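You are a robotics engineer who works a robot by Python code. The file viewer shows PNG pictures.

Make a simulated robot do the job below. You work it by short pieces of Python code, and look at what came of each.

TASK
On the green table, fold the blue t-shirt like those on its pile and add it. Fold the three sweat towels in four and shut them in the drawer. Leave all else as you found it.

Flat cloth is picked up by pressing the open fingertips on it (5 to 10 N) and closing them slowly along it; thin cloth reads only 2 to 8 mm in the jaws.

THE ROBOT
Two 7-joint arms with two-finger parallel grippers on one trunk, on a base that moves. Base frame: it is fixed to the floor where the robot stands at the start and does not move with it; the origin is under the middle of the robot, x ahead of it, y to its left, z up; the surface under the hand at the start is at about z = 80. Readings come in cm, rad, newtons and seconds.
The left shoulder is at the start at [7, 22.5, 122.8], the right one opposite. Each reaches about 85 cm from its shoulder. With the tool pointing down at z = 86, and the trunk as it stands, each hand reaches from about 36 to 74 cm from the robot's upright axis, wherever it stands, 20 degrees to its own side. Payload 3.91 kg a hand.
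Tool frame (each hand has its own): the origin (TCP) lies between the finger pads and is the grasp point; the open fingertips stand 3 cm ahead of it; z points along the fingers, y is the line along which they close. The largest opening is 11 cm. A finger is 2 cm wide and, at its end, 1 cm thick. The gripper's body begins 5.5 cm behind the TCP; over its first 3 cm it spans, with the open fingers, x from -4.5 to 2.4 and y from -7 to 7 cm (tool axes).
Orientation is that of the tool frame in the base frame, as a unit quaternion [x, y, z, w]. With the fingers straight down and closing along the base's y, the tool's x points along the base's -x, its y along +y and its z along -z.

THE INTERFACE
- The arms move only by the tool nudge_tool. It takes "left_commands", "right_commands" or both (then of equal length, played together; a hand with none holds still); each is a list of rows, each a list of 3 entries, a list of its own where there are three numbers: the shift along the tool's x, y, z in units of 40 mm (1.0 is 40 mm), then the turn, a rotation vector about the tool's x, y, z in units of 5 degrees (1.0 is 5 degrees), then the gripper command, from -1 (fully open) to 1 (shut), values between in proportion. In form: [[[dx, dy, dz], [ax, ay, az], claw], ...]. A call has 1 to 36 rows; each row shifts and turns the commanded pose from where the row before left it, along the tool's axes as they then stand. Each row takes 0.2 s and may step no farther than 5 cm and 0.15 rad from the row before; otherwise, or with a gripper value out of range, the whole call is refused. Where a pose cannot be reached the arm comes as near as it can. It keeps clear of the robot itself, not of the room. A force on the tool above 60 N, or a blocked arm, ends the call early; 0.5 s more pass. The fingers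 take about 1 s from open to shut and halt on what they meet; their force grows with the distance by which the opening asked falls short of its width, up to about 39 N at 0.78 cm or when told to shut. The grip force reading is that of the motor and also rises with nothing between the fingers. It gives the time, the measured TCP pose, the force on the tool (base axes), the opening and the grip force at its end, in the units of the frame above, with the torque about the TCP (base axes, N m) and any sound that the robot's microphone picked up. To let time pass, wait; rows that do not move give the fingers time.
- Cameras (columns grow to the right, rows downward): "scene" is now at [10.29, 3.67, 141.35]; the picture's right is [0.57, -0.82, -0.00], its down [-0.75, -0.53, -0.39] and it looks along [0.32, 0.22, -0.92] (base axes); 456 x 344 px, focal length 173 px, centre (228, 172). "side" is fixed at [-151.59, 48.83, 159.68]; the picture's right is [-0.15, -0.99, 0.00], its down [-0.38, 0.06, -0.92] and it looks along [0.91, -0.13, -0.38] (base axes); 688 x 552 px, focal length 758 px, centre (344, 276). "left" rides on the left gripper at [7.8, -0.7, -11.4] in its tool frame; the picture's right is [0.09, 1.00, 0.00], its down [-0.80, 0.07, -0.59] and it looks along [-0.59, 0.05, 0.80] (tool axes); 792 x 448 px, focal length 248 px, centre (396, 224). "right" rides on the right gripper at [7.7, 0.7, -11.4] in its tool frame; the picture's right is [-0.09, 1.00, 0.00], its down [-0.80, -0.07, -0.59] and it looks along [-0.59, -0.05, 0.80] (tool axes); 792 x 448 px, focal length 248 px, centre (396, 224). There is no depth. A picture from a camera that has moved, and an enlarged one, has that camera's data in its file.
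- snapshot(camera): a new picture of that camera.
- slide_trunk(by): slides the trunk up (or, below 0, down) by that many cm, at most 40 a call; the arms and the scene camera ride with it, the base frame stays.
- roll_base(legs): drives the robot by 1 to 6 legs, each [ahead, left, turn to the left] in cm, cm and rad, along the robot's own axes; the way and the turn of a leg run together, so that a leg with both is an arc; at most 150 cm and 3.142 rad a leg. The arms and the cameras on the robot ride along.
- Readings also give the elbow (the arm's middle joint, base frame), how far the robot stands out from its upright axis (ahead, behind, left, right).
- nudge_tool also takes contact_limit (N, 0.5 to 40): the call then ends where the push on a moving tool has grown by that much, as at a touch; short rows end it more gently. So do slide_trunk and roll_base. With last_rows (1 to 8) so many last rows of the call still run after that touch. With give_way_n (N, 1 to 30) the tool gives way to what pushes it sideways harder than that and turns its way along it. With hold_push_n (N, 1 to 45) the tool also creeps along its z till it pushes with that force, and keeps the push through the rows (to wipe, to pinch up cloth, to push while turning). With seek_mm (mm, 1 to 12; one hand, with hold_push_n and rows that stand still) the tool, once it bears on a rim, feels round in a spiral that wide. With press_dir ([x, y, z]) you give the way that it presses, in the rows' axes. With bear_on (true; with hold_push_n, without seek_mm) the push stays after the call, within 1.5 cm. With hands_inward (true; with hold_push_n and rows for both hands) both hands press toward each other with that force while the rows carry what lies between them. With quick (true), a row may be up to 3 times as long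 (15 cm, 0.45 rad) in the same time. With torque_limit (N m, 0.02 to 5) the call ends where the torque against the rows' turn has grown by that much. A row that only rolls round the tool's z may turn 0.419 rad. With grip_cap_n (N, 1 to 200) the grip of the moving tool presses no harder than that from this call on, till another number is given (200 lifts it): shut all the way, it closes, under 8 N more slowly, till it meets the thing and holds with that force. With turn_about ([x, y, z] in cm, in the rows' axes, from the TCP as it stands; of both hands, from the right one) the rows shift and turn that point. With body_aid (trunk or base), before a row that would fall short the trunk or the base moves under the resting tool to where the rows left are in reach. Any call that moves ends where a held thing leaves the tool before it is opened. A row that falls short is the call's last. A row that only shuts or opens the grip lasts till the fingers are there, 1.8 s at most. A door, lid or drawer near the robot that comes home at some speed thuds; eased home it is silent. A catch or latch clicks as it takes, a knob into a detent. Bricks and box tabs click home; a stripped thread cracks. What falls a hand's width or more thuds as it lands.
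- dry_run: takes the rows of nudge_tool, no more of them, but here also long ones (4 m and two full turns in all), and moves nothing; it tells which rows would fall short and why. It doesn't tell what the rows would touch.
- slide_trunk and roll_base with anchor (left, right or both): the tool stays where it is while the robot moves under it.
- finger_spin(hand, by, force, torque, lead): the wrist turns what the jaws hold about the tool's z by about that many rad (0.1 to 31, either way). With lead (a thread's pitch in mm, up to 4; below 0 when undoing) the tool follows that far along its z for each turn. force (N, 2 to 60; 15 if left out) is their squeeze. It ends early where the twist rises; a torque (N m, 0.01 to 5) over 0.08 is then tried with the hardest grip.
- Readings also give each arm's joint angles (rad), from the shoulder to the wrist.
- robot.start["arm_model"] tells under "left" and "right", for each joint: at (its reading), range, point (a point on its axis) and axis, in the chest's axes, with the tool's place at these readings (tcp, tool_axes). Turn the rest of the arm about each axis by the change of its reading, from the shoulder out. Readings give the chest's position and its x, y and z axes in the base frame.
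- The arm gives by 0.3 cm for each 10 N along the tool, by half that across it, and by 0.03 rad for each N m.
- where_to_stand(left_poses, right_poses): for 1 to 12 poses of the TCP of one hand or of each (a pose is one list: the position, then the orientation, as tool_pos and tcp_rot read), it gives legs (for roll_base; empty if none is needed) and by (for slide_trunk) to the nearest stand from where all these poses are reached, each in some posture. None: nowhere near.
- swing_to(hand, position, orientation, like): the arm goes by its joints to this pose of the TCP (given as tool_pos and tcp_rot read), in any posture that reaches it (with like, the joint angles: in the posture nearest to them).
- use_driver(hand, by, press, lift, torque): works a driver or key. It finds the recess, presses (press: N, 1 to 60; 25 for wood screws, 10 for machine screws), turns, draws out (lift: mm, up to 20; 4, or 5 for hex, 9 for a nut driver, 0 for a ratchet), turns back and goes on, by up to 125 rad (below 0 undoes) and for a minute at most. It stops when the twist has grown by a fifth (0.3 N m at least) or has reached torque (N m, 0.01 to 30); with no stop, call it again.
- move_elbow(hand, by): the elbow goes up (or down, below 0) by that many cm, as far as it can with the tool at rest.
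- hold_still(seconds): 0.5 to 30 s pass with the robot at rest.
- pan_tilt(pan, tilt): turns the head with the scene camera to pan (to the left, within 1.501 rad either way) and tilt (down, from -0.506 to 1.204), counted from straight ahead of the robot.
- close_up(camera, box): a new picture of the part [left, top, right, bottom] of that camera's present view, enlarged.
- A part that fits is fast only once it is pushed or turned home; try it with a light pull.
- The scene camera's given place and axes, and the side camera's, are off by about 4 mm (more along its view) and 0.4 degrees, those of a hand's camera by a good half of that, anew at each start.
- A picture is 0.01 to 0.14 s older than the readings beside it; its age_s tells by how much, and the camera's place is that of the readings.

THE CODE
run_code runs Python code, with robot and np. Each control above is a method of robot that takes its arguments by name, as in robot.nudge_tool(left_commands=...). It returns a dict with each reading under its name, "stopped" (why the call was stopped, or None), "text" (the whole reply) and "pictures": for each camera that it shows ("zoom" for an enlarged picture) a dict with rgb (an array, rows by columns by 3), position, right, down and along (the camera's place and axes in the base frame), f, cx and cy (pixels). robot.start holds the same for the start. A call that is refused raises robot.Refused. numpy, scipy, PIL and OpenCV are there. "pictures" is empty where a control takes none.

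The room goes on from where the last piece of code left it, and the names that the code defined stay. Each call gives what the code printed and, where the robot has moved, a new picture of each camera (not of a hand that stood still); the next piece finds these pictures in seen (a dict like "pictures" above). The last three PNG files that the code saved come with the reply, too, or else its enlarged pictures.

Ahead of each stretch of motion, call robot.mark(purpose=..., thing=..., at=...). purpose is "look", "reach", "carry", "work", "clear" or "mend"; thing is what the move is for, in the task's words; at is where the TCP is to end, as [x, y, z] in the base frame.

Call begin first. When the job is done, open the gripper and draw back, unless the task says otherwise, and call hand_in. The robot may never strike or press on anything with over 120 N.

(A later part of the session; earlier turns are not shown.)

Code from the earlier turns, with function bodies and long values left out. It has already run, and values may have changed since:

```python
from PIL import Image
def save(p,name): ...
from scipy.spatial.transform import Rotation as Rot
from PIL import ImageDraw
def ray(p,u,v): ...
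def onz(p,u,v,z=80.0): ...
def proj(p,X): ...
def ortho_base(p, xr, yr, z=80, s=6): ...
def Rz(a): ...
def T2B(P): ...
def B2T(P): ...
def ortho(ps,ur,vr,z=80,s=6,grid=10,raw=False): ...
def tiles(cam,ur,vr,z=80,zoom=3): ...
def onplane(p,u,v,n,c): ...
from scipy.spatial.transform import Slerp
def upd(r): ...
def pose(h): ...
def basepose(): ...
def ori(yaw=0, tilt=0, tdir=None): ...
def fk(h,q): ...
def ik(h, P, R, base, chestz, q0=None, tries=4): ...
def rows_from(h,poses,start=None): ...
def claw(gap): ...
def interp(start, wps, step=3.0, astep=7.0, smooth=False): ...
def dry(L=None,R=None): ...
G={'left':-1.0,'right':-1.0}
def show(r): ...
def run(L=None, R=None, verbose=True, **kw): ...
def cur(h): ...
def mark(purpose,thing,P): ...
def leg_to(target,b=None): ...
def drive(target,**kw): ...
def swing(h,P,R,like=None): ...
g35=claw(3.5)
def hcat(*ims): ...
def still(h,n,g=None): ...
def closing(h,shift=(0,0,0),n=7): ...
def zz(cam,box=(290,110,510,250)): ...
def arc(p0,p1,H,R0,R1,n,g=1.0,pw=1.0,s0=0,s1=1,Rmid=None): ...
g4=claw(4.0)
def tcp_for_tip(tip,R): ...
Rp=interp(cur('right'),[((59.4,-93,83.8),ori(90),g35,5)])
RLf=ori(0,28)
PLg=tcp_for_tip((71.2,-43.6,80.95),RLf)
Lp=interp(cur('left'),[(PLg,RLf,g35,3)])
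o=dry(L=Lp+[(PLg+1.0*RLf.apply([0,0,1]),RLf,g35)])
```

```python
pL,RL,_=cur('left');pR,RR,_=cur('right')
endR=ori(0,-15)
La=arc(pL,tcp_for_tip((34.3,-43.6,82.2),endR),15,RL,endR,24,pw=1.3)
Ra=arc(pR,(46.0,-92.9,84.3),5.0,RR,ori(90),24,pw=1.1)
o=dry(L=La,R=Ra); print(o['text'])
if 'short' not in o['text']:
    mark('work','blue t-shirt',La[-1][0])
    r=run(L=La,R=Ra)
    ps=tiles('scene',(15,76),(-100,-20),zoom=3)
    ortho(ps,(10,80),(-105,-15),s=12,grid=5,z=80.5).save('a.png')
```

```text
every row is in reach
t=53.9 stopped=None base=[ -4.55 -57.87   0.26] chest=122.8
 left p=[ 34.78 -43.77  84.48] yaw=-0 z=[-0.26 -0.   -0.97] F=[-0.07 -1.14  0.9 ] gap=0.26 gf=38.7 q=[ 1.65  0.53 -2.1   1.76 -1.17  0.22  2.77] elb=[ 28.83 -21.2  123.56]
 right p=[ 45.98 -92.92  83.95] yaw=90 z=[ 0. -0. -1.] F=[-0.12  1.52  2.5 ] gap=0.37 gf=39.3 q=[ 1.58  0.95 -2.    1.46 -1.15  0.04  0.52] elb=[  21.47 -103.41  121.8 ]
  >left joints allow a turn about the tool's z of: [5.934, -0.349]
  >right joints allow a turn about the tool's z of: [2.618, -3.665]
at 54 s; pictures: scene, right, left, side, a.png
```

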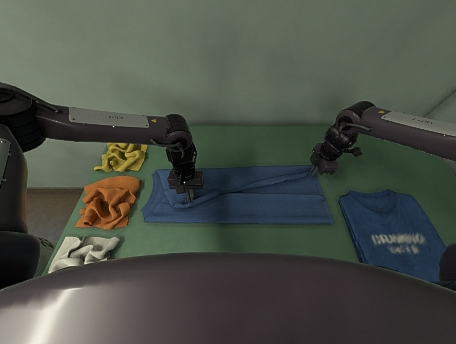

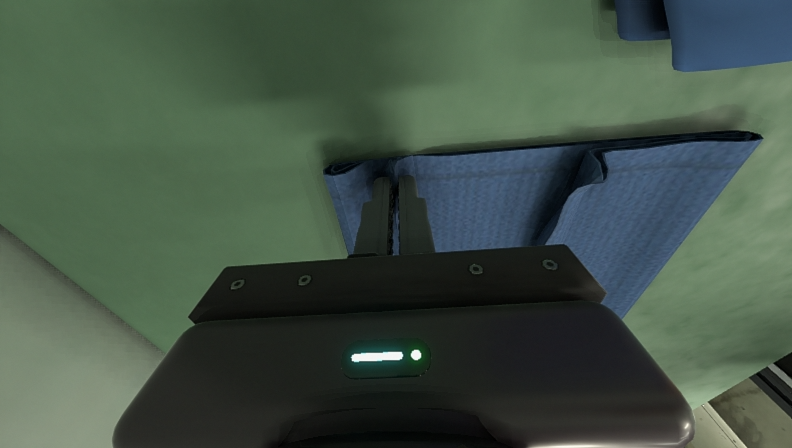

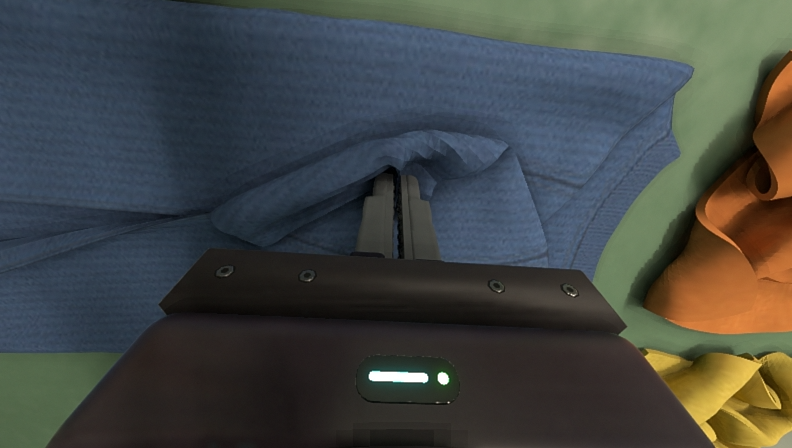

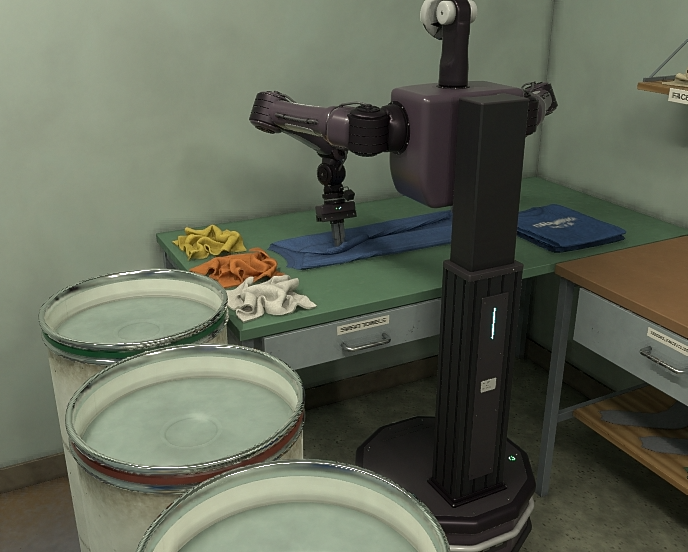

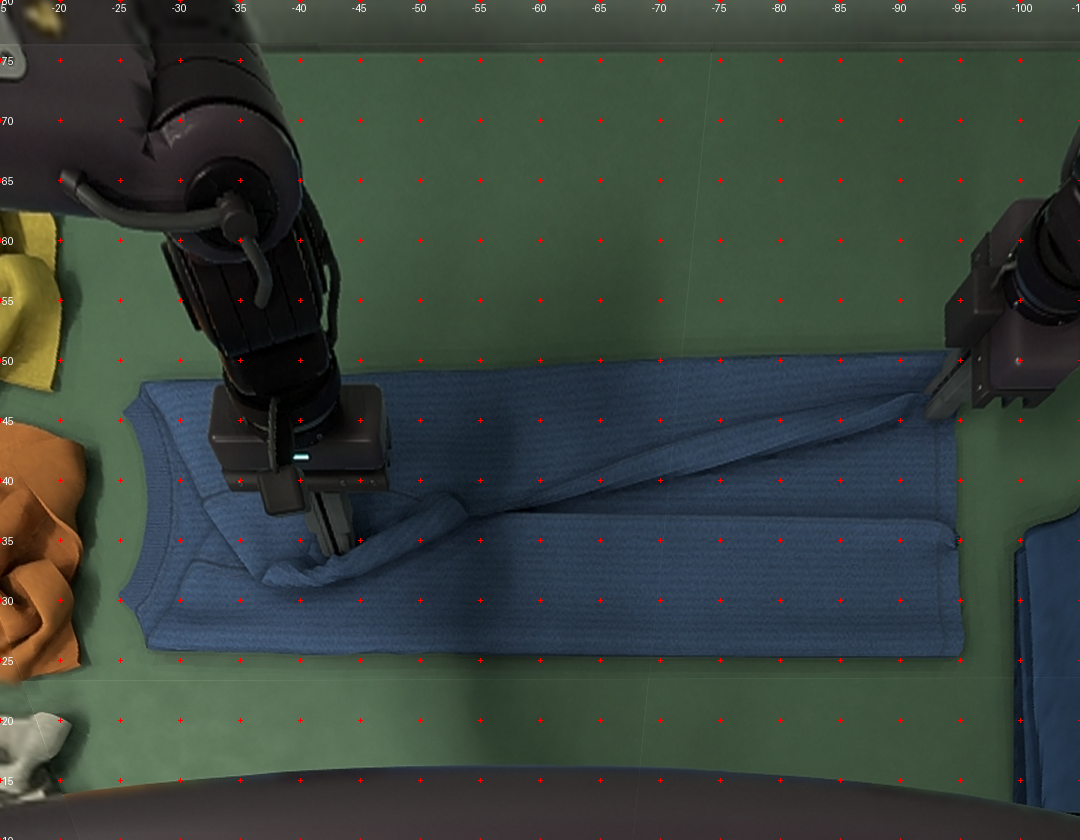

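```python
from scipy.interpolate import CubicSpline, PchipInterpolator
def spline(start,wps,n,ts=None):
    # smooth path through waypoints (P,R,g); ts: relative times
    pts=[start]+list(wps); P=np.array([np.array(w[0],float) for w in pts])
    if ts is None:
        d=np.maximum(np.linalg.norm(np.diff(P,axis=0),axis=1),[np.degrees((a[1].inv()*b[1]).magnitude())*0.4 for a,b in zip(pts[:-1],pts[1:])])
        ts=np.r_[0,np.cumsum(np.maximum(d,0.5))]
    ts=np.array(ts,float); ts=ts/ts[-1]
    f=PchipInterpolator(ts,P); sl=Slerp(ts,Rot.concatenate([w[1] for w in pts])); gs=[w[2] for w in pts]
    return [(f(s),sl(s),float(np.interp(s,ts,gs))) for s in np.linspace(0,1,n+1)[1:]]
def W(tip,R,g=1.0): return (tcp_for_tip(tip,R),R,g)
v0=-43.7
Lw=[W((39,v0,91),ori(0,-8)),W((46,v0,98),ori(0,0)),W((53,v0,98.5),ori(0,5)),W((59,v0,95.5),ori(0,10)),W((53,v0,95),ori(0,0)),W((47,v0,90),ori(0,-8)),W((40,v0,82.3),ori(0,-15))]
Rw=[((u_,-92.9,z_),ori(90),1.0) for u_,z_ in [(47.5,87),(50,89.3),(52.5,88.8),(55,86.8),(52.5,87.3),(50,86.3),(47.6,84.3)]]
ts=[0,1.2,2.3,3.2,4.2,5.1,6.1,7.5]
La=spline(cur('left'),Lw,26,ts);Ra=spline(cur('right'),Rw,26,ts)
o=dry(L=La,R=Ra); print(o['text'])
if 'short' not in o['text']:
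    mark('mend','blue t-shirt',La[-1][0])
    r=run(L=La,R=Ra)
    ps=tiles('scene',(15,76),(-100,-20),zoom=3)
    ortho(ps,(10,80),(-105,-15),s=12,grid=5,z=80.5).save('a.png')
```

```text
every row is in reach
t=59.6 stopped=None base=[ -4.55 -57.87   0.26] chest=122.8
 left p=[ 40.79 -43.54  85.26] yaw=-0 z=[-0.26  0.   -0.97] F=[ 0.82 -0.38  0.7 ] gap=0.26 gf=39.1 q=[ 1.67  0.42 -2.12  1.52 -1.2   0.34  2.64] elb=[ 30.03 -24.16 124.86]
 right p=[ 47.49 -93.02  84.38] yaw=90 z=[-0.01 -0.   -1.  ] F=[-0.13 -0.06  1.5 ] gap=0.39 gf=39.2 q=[ 1.57  0.9  -1.98  1.38 -1.17  0.08  0.5 ] elb=[  22.2  -102.44  121.8 ]
  >left joints allow a turn about the tool's z of: [5.76, -0.349]
  >right joints allow a turn about the tool's z of: [2.618, -3.665]
at 60 s; pictures: scene, right, left, side, a.png
```

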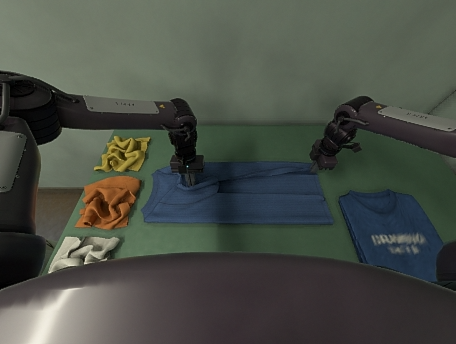

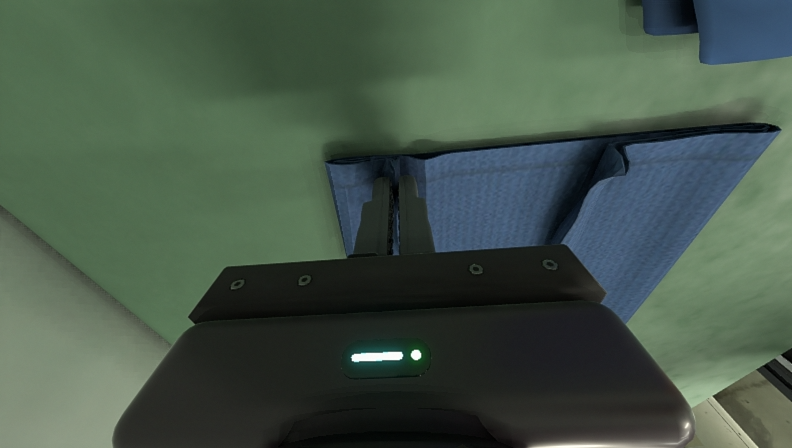

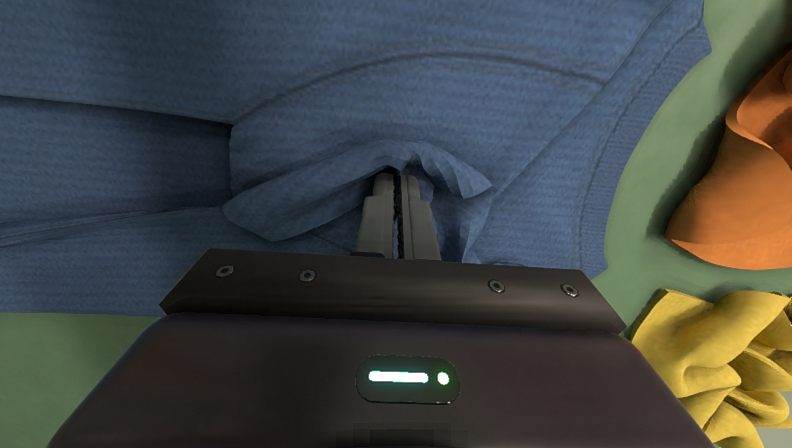

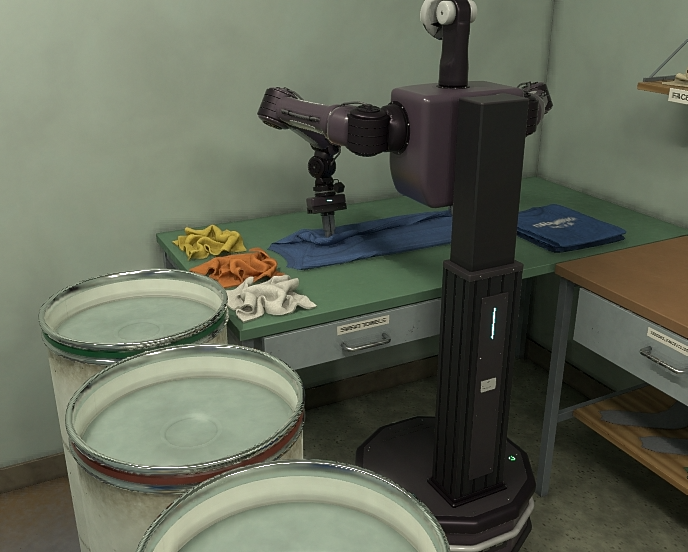

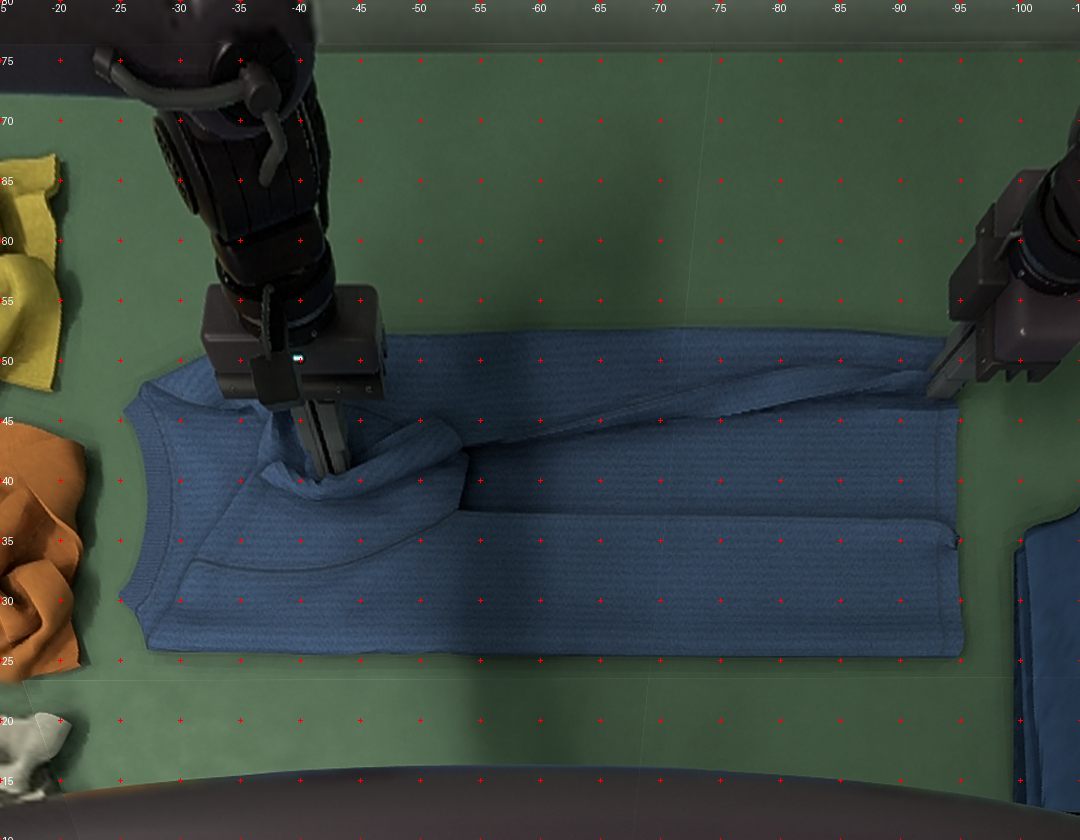

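```python
pL,RL,_=cur('left');pR,RR,_=cur('right')
g5=claw(5.0)
Lp=interp(cur('left'),[(pL+[-1.2,1.0,0.3],ori(0,-8),1.0,3),(pL+[-1.5,1.2,0.3],ori(0,-6),g4,2),(pL+[-3,1.5,0.6],ori(0,-4),g4,3),(pL+[-5,2,2],ori(-5,-2,0),g4,3),(pL+[-4,3,7],ori(-15),g4,3)])
Rp=interp(cur('right'),[(pR+[0,0,0.1],RR,1.0,3),(pR+[-0.2,0,0.2],RR,g4,2),(pR+[-2,0,0.3],RR,g4,3),(pR+[-6.5,0,0.3],RR,g4,3),(pR+[-9,0,6],RR,g4,3)])
o=dry(L=Lp,R=Rp); print(o['text'])
if 'short' not in o['text']:
    mark('clear','blue t-shirt',Lp[-1][0])
    r=run(L=Lp,R=Rp)
    ps=tiles('scene',(15,76),(-130,-20),zoom=3)
    ortho(ps,(10,70),(-135,-15),s=10,grid=5,z=80.5).save('a.png')
```

```text
every row is in reach
t=63.7 stopped=None base=[ -4.56 -57.87   0.26] chest=122.9
 left p=[ 36.66 -40.6   92.24] yaw=-15 z=[ 0.  0. -1.] F=[ 0.85 -0.29 -0.4 ] gap=3.97 gf=0.0 q=[ 1.9   0.72 -2.11  2.04 -1.18  0.08  2.58] elb=[ 25.11 -16.09 129.56]
 right p=[ 38.37 -92.9   90.36] yaw=90 z=[-0.01  0.   -1.  ] F=[ 0.44 -0.89  0.3 ] gap=3.98 gf=0.1 q=[ 1.72  1.22 -1.95  1.84 -1.33 -0.01  0.62] elb=[  14.57 -107.37  124.09]
  >left joints allow a turn about the tool's z of: [5.585, -0.349]
  >right joints allow a turn about the tool's z of: [2.443, -3.665]
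at 64 s; pictures: scene, right, left, side, a.png
```

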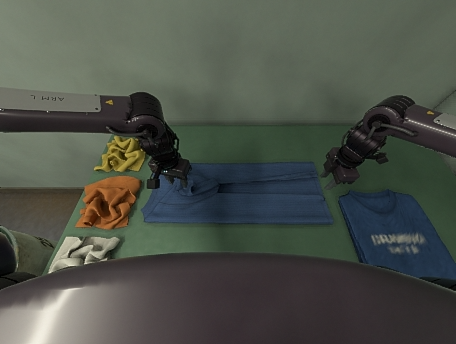

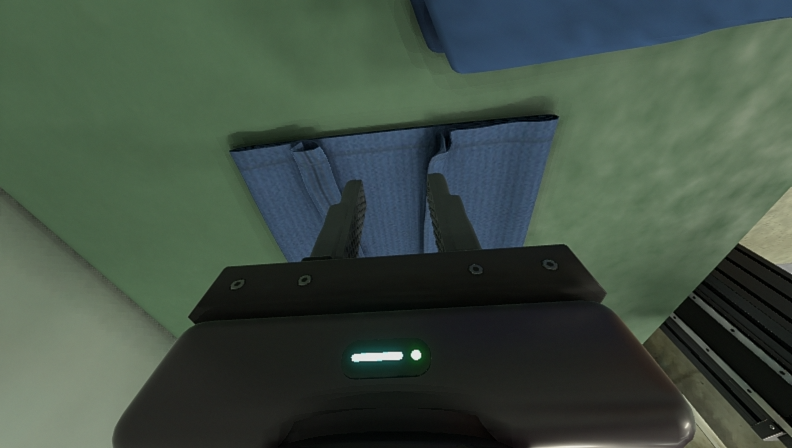

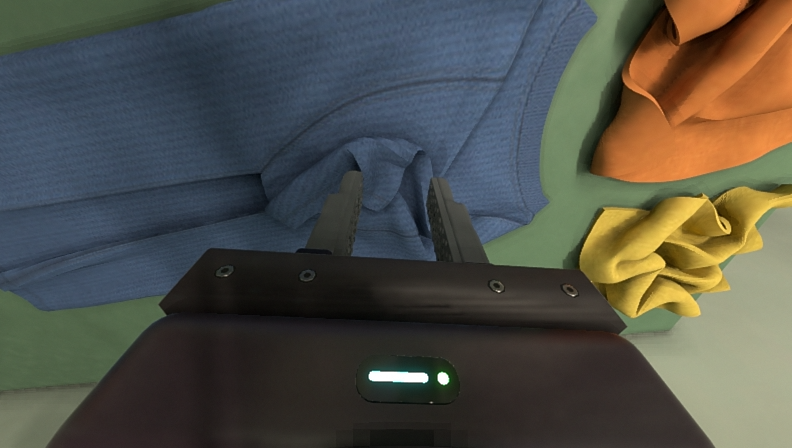

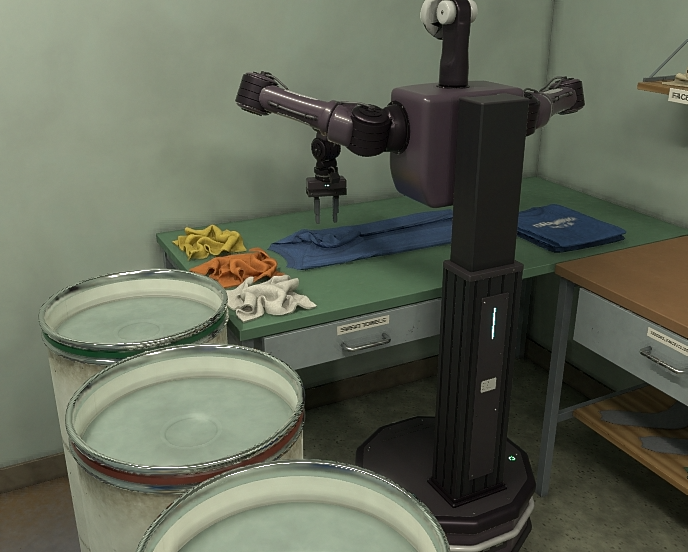

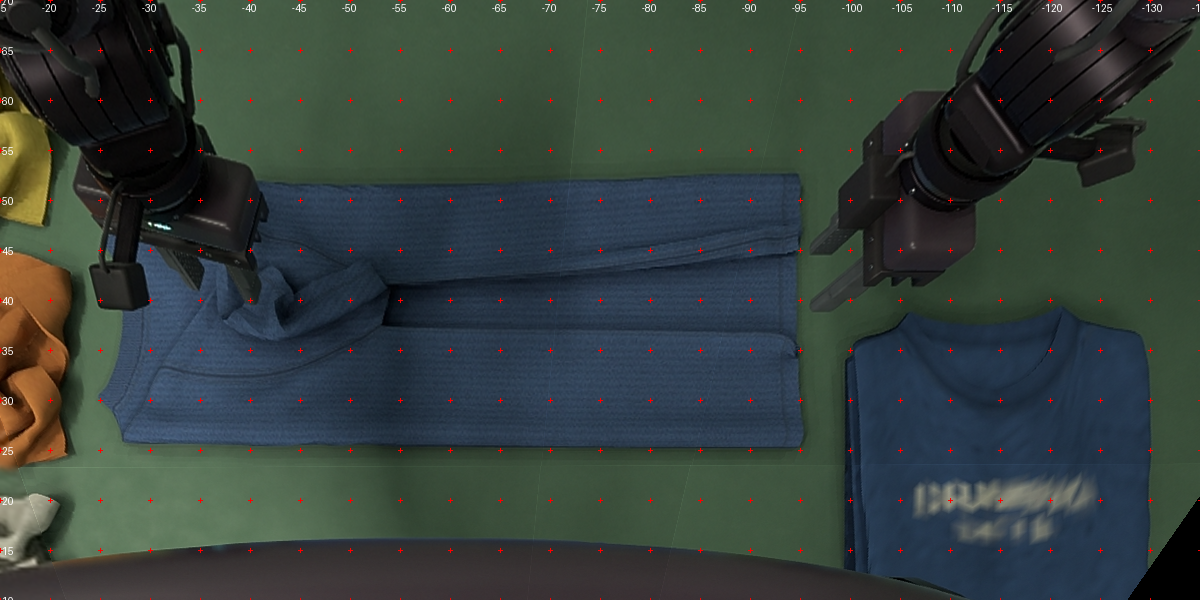

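```python
zz('left',(230,90,580,280)).save('a.png')
z=robot.close_up(camera='side',box=[260,200,380,290])['pictures']['zoom']; save(z,'b.png')
pl=robot.snapshot(camera='left')['pictures']['left']
ortho(pl,(22,56),(-60,-22),s=22,grid=5,z=81.5).save('c.png')
```

```text
at 64 s; pictures: a.png, b.png, c.png
```

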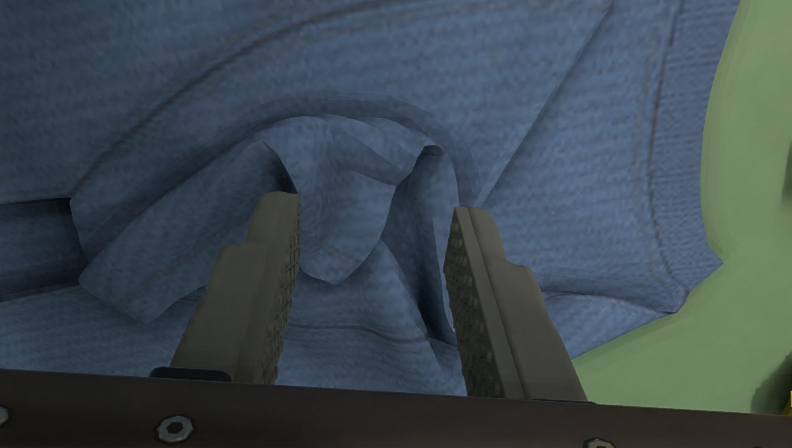

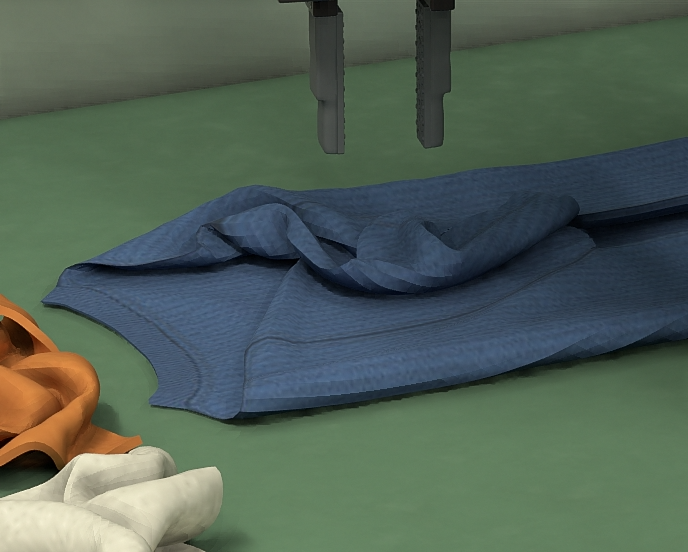

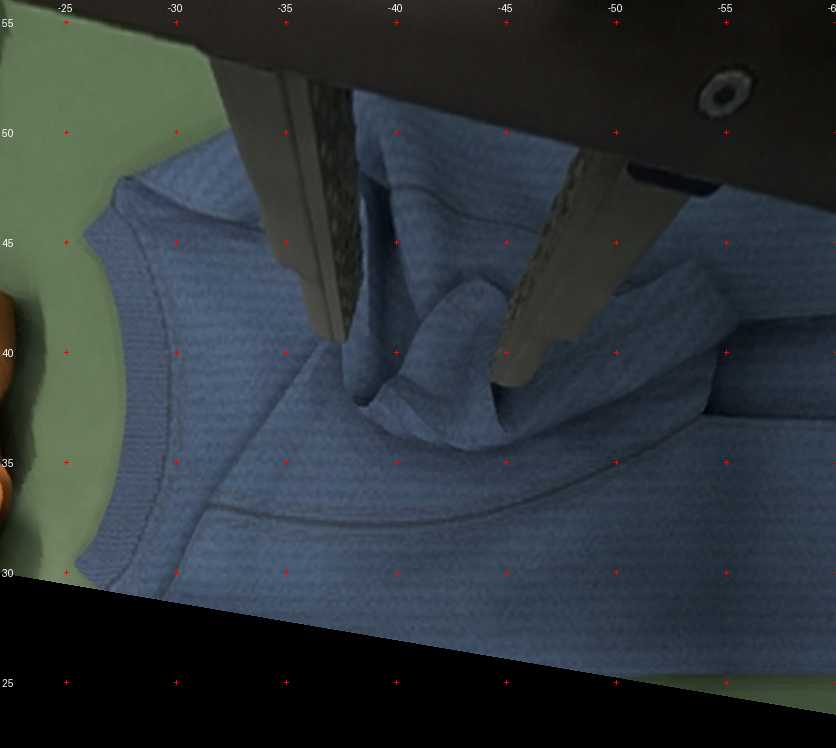

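```python
def cu(cam,box): return robot.close_up(camera=cam,box=list(box))['pictures']['zoom']
def tri(obs):
    A=np.zeros((3,3));b=np.zeros(3);rs=[]
    for p,u,v in obs:
        o,d=ray(p,u,v);d=d/np.linalg.norm(d);M=np.eye(3)-np.outer(d,d);A+=M;b+=M@o;rs.append((o,M))
    X=np.linalg.solve(A,b); return B2T(X),[round(float(np.linalg.norm(M@(X-o))),2) for o,M in rs]
def draw(p,pts,name=None,col='red'):
    I=Image.fromarray(p['rgb']);d=ImageDraw.Draw(I)
    for k,P in enumerate(pts):
        (u,v),_=proj(p,T2B(np.array(P,float))); d.ellipse([u-2,v-2,u+2,v+2],outline=col); d.text((u+3,v-10),str(k),fill=col)
    if name: I.save(name)
    return I
zl=cu('left',(230,90,580,280)); zs=cu('side',(280,215,380,275)); zc=cu('scene',(160,160,240,215))
pts=[B2T(onz(zl,335,280,z)) for z in (81,82,83,84,85)]
print(np.array(pts))
draw(zs,pts,'a.png'); draw(zc,pts).resize((912,688),Image.LANCZOS).save('b.png')
```

```text
[[ 43.53 -43.71  81.  ]
 [ 42.9  -43.52  82.  ]
 [ 42.27 -43.32  83.  ]
 [ 41.64 -43.13  84.  ]
 [ 41.01 -42.94  85.  ]]
at 64 s; pictures: a.png, b.png
```

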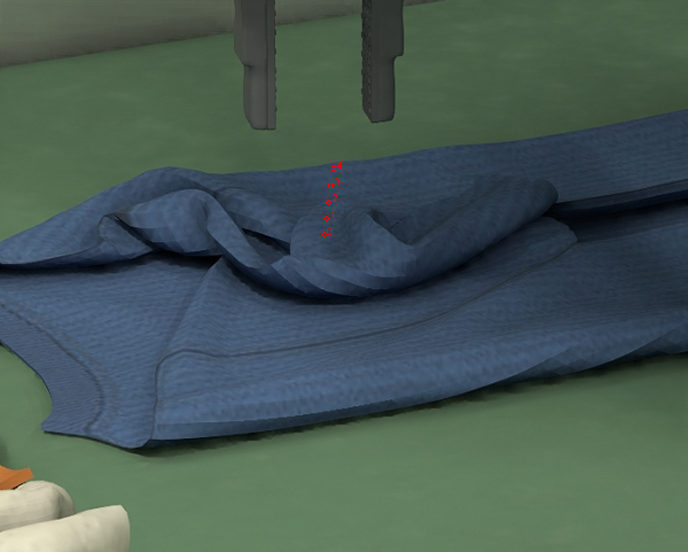

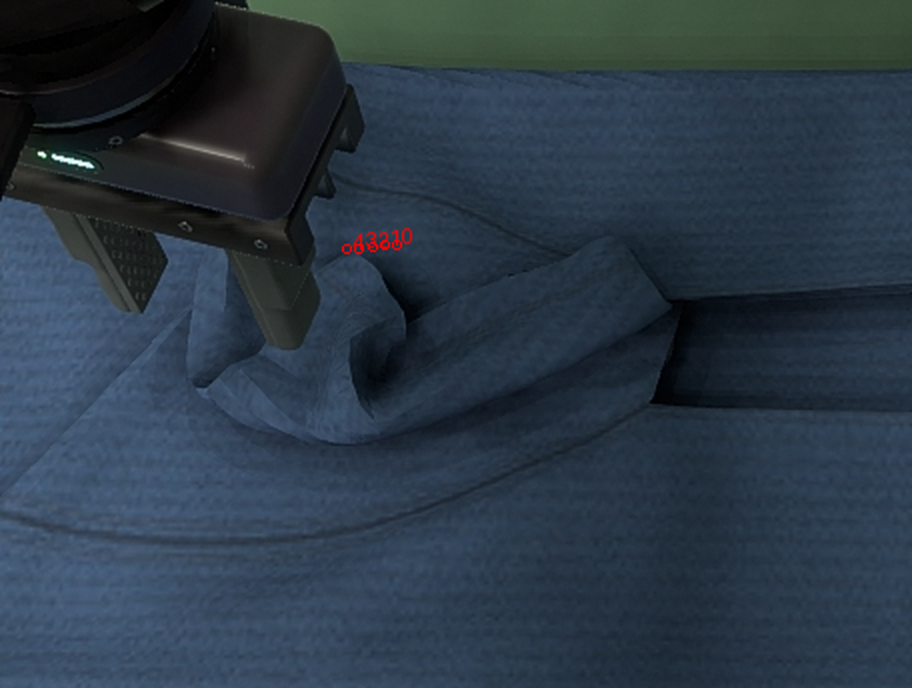

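```python
Lp=spline(cur('left'),[((40.5,-43,89.5),ori(-80),g35),((41.5,-43.4,87.5),ori(-90),g35),((41.5,-43.4,85.3),ori(-90),g35)],14,[0,9,11,14])
o=dry(L=Lp); print(o['text'])
if 'short' not in o['text']:
    mark('mend','blue t-shirt',Lp[-1][0])
    r=run(L=Lp)
    zz('left',(260,80,540,250)).save('a.png')
    save(cu('side',(280,215,380,275)),'b.png')
```

```text
every row is in reach
t=67.4 stopped=None base=[ -4.56 -57.87   0.26] chest=122.8
 left p=[ 41.61 -43.32  85.56] yaw=-90 z=[ 0.  0. -1.] F=[ 0.66 -0.54 -0.1 ] gap=3.49 gf=0.1 q=[ 1.78  0.49 -2.23  1.75 -0.99  0.09  1.23] elb=[ 28.94 -22.12 127.53]
 right p=[ 38.37 -92.92  90.36] yaw=90 z=[-0.01  0.   -1.  ] F=[-0.98 -0.41  0.9 ] gap=3.98 gf=0.0 q=[ 1.72  1.22 -1.95  1.84 -1.33 -0.01  0.63] elb=[  14.76 -107.5   124.21]
  >left joints allow a turn about the tool's z of: [4.363, -1.92]
at 67 s; pictures: scene, left, side, a.png, b.png
```

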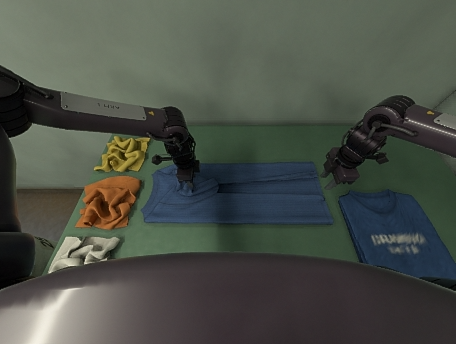

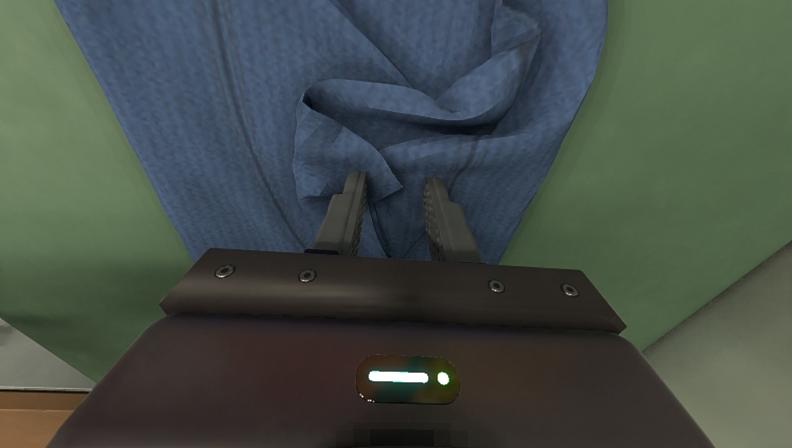

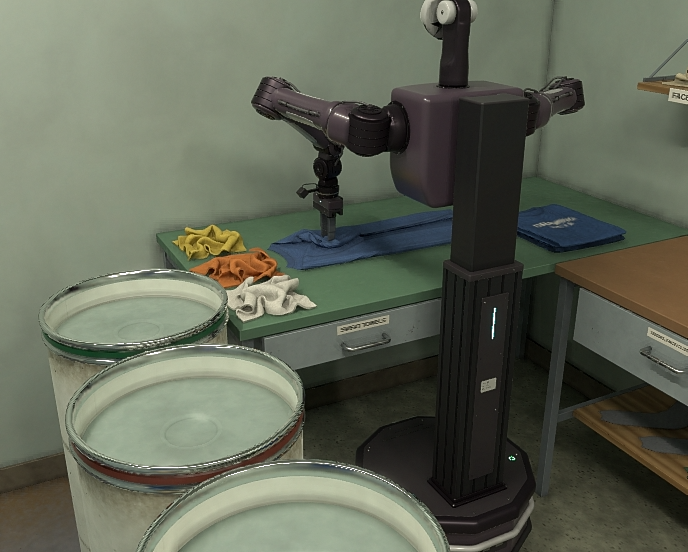

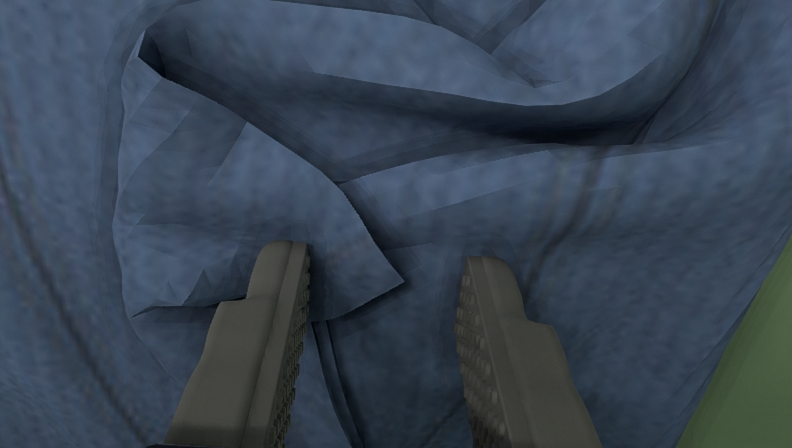

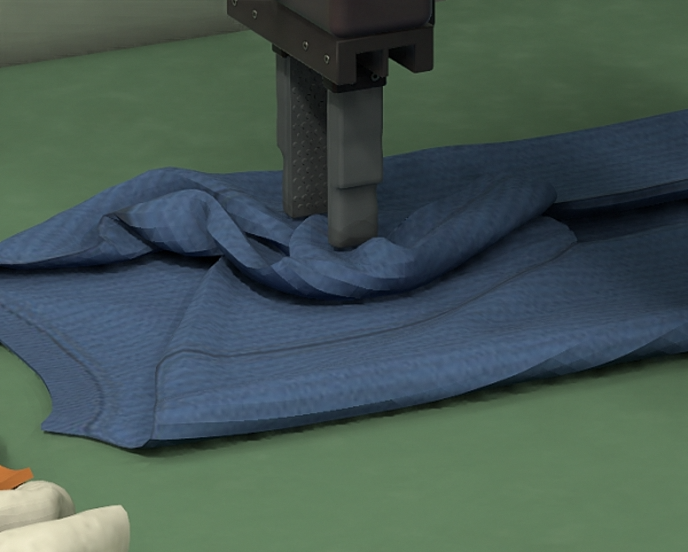

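```python
p,R,g=cur('left')
r=run(L=interp((p,R,g),[(p+[0,0,-0.3],R,g,1),(p+[-1.4,0,-0.3],R,1.0,6),(p+[-1.4,0,-0.3],R,1.0,2)]))
if r['left_finger_gap']>0.12:
    Lp=spline(cur('left'),[((41,-43,91),ori(-90),1),((45,-41.5,99),ori(-90),1),((51,-40.5,103),ori(-90),1)],10)
    o=dry(L=Lp); print(o['text'])
    if 'short' not in o['text']:
        r=run(L=Lp)
        save(cu('side',(250,170,400,290)),'b.png')
        save(cu('scene',(130,110,270,230)),'a.png')
```

```text
t=69.6 stopped=None base=[ -4.55 -57.87   0.26] chest=122.8
 left p=[ 40.34 -43.49  85.13] yaw=-90 z=[-0. -0. -1.] F=[-0.03  0.54  0.7 ] gap=0.23 gf=39.2 q=[ 1.78  0.5  -2.23  1.79 -0.98  0.06  1.24] elb=[ 28.95 -21.5  127.13]
 right p=[ 38.37 -92.91  90.36] yaw=90 z=[-0.01  0.   -1.  ] F=[ 0.06 -0.76  0.7 ] gap=3.98 gf=0.0 q=[ 1.72  1.22 -1.95  1.84 -1.33 -0.01  0.63] elb=[  14.76 -107.5   124.21]
  >left joints allow a turn about the tool's z of: [4.363, -1.92]
every row is in reach
t=72.3 stopped=None base=[ -4.56 -57.87   0.26] chest=122.9
 left p=[ 51.06 -40.57 103.25] yaw=-90 z=[-0.  0. -1.] F=[ 0.28 -0.41 -1.  ] gap=0.23 gf=38.6 q=[ 2.08  0.43 -2.17  1.46 -1.26  0.49  0.96] elb=[ 26.93 -23.83 135.4 ]
 right p=[ 38.34 -92.9   90.39] yaw=90 z=[-0.01  0.   -1.  ] F=[ 0.28 -0.41 -1.  ] gap=3.98 gf=0.2 q=[ 1.72  1.22 -1.95  1.84 -1.33 -0.01  0.63] elb=[  14.44 -107.16  124.02]
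  >left joints allow a turn about the tool's z of: [4.189, -2.094]
at 73 s; pictures: scene, left, side, b.png, a.png
```

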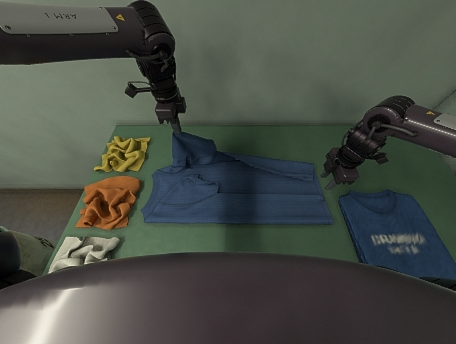

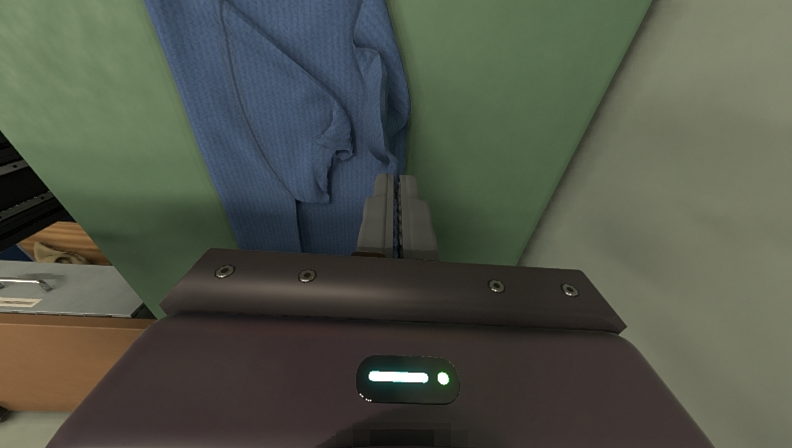

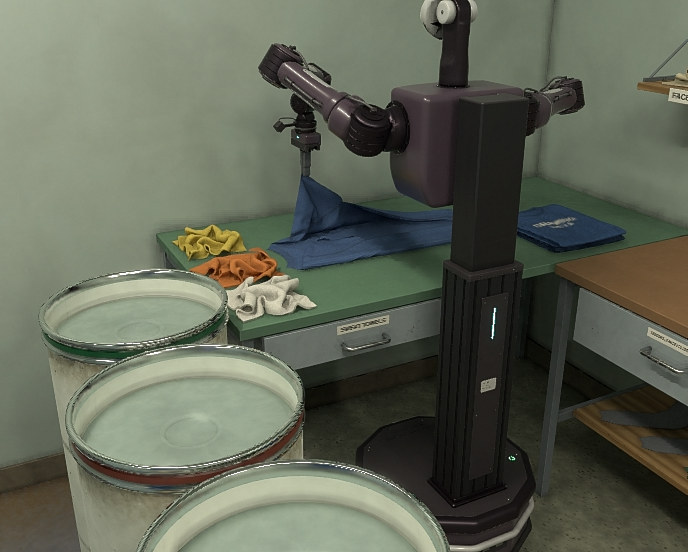

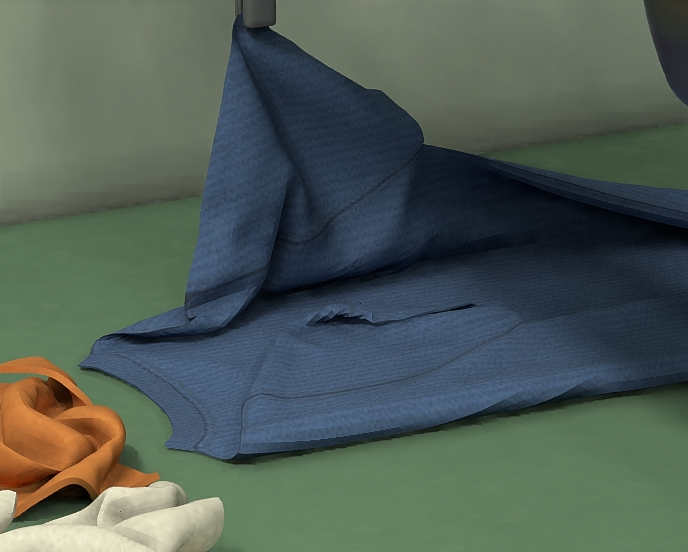

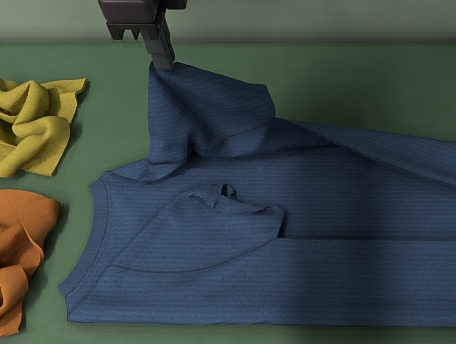

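```python
Lw=[W((58,-42,99.5),ori(-90,8,0)),W((67,-43,95),ori(-90,20,0))]
Lp=spline(cur('left'),Lw,9)
o=dry(L=Lp); print(o['text'])
if 'short' not in o['text']:
    r=run(L=Lp)
    save(cu('side',(250,170,400,290)),'b.png')
    ps=tiles('scene',(15,76),(-100,-20),zoom=3)
    ortho(ps,(10,80),(-105,-15),s=12,grid=5,z=80.5).save('a.png')
```

```text
every row is in reach
t=75.7 stopped=None base=[ -4.55 -57.87   0.26] chest=122.8
 left p=[ 65.88 -43.06  97.58] yaw=-90 z=[ 0.34  0.   -0.94] F=[ 0.03 -0.22 -0.7 ] gap=0.23 gf=39.6 q=[ 1.83  0.22 -2.2   0.99 -0.96  0.26  0.88] elb=[ 31.12 -29.84 129.32]
 right p=[ 38.34 -92.9   90.39] yaw=90 z=[-0.01  0.   -1.  ] F=[-0.26 -0.44 -0.5 ] gap=3.98 gf=0.0 q=[ 1.72  1.22 -1.95  1.85 -1.33 -0.01  0.63] elb=[  14.36 -107.39  124.19]
  >left joints allow a turn about the tool's z of: [4.014, -2.618]
at 76 s; pictures: scene, left, side, b.png, a.png
```

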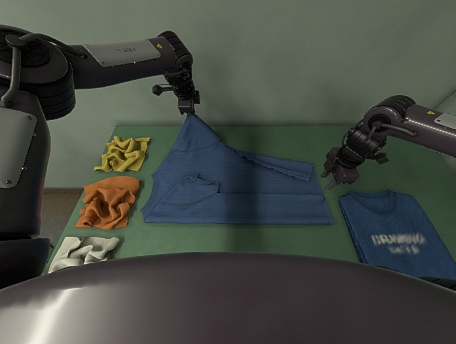

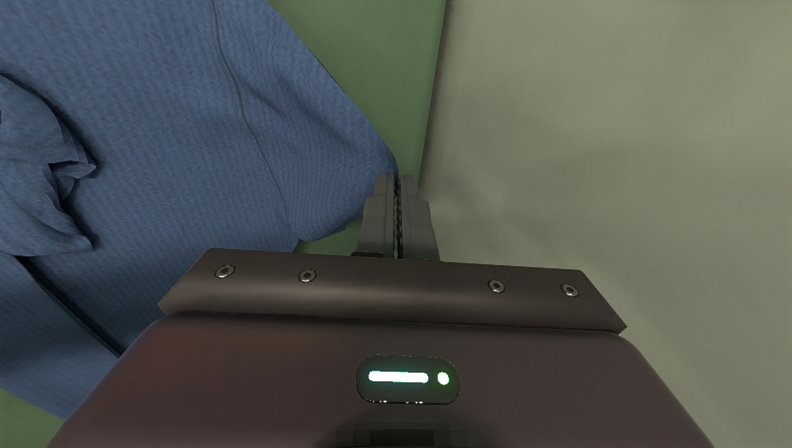

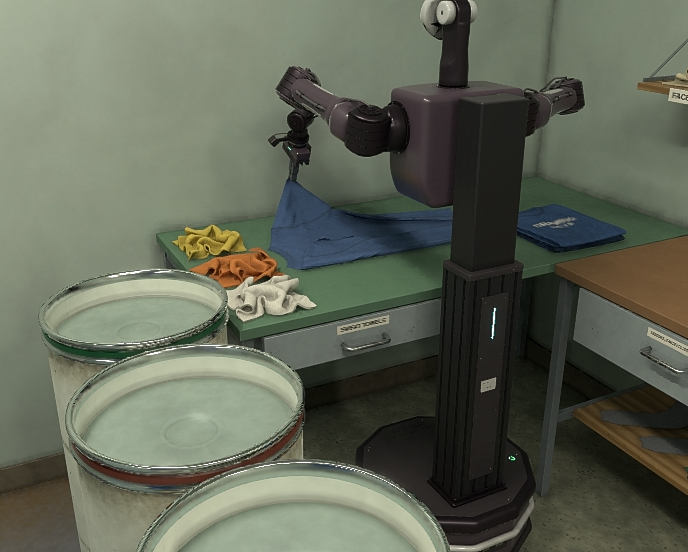

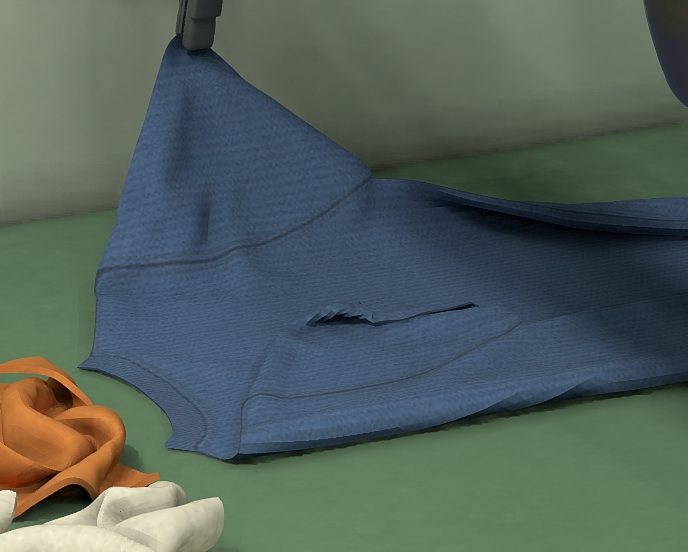

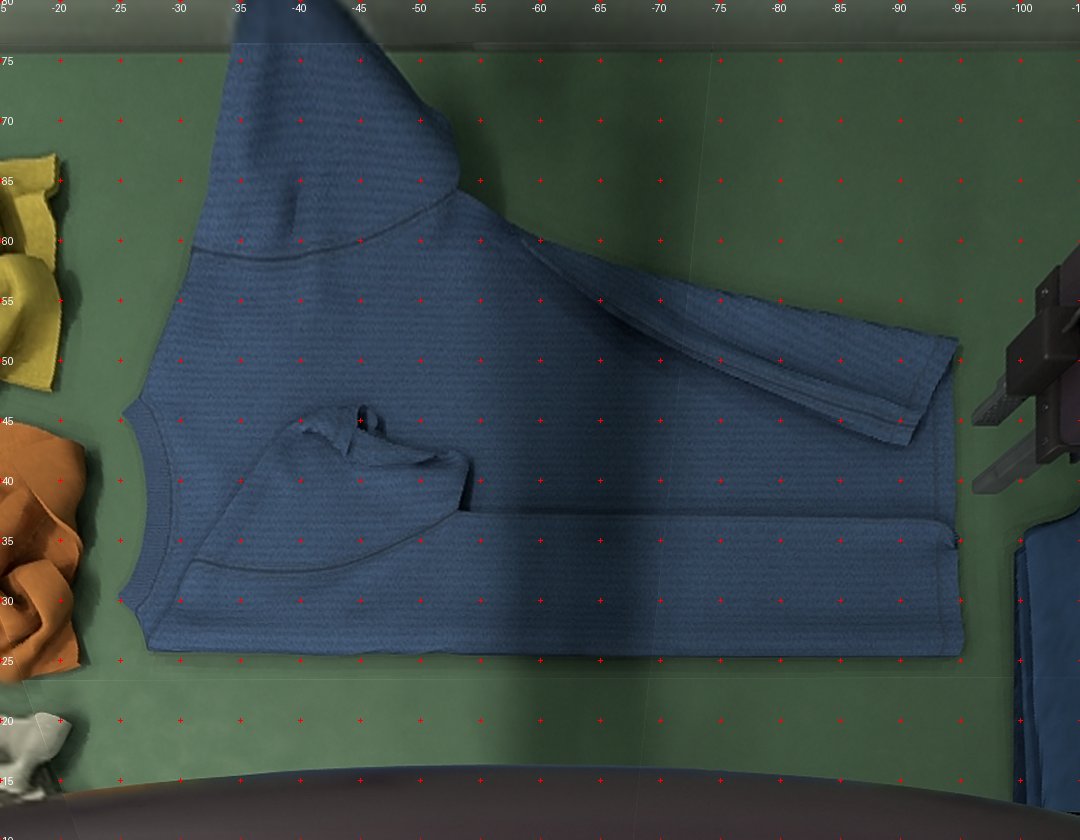

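```python
Lw=[W((59,-42.7,98.8),ori(-90,12,0)),W((51.5,-42.5,100),ori(-90,8,0)),W((43,-42.5,96),ori(-90,5,0)),W((37,-42.5,89.5),ori(-90,3,0)),W((33.8,-42.5,82.6),ori(-90,0,0))]
Lp=spline(cur('left'),Lw,18)
o=dry(L=Lp); print(o['text'])
if 'short' not in o['text']:
    mark('work','blue t-shirt',Lp[-1][0])
    r=run(L=Lp)
    save(cu('side',(250,170,400,290)),'b.png')
    ps=tiles('scene',(15,60),(-100,-20),zoom=3)
    ortho(ps,(10,70),(-105,-15),s=12,grid=5,z=80.5).save('a.png')
```

```text
every row is in reach
t=80.2 stopped=None base=[ -4.55 -57.87   0.26] chest=122.8
 left p=[ 33.78 -42.43  85.61] yaw=-90 z=[-0.   -0.01 -1.  ] F=[-0.35 -0.41 -1.7 ] gap=0.23 gf=38.9 q=[ 1.77  0.64 -2.2   2.04 -1.03 -0.07  1.32] elb=[ 26.85 -18.29 126.62]
 right p=[ 38.39 -92.89  90.36] yaw=90 z=[-0.01  0.   -1.  ] F=[-1.01  0.13  0.6 ] gap=3.98 gf=0.1 q=[ 1.72  1.22 -1.95  1.84 -1.33 -0.01  0.63] elb=[  14.76 -107.52  123.9 ]
  >left joints allow a turn about the tool's z of: [4.363, -1.745]
at 81 s; pictures: scene, left, side, b.png, a.png
```

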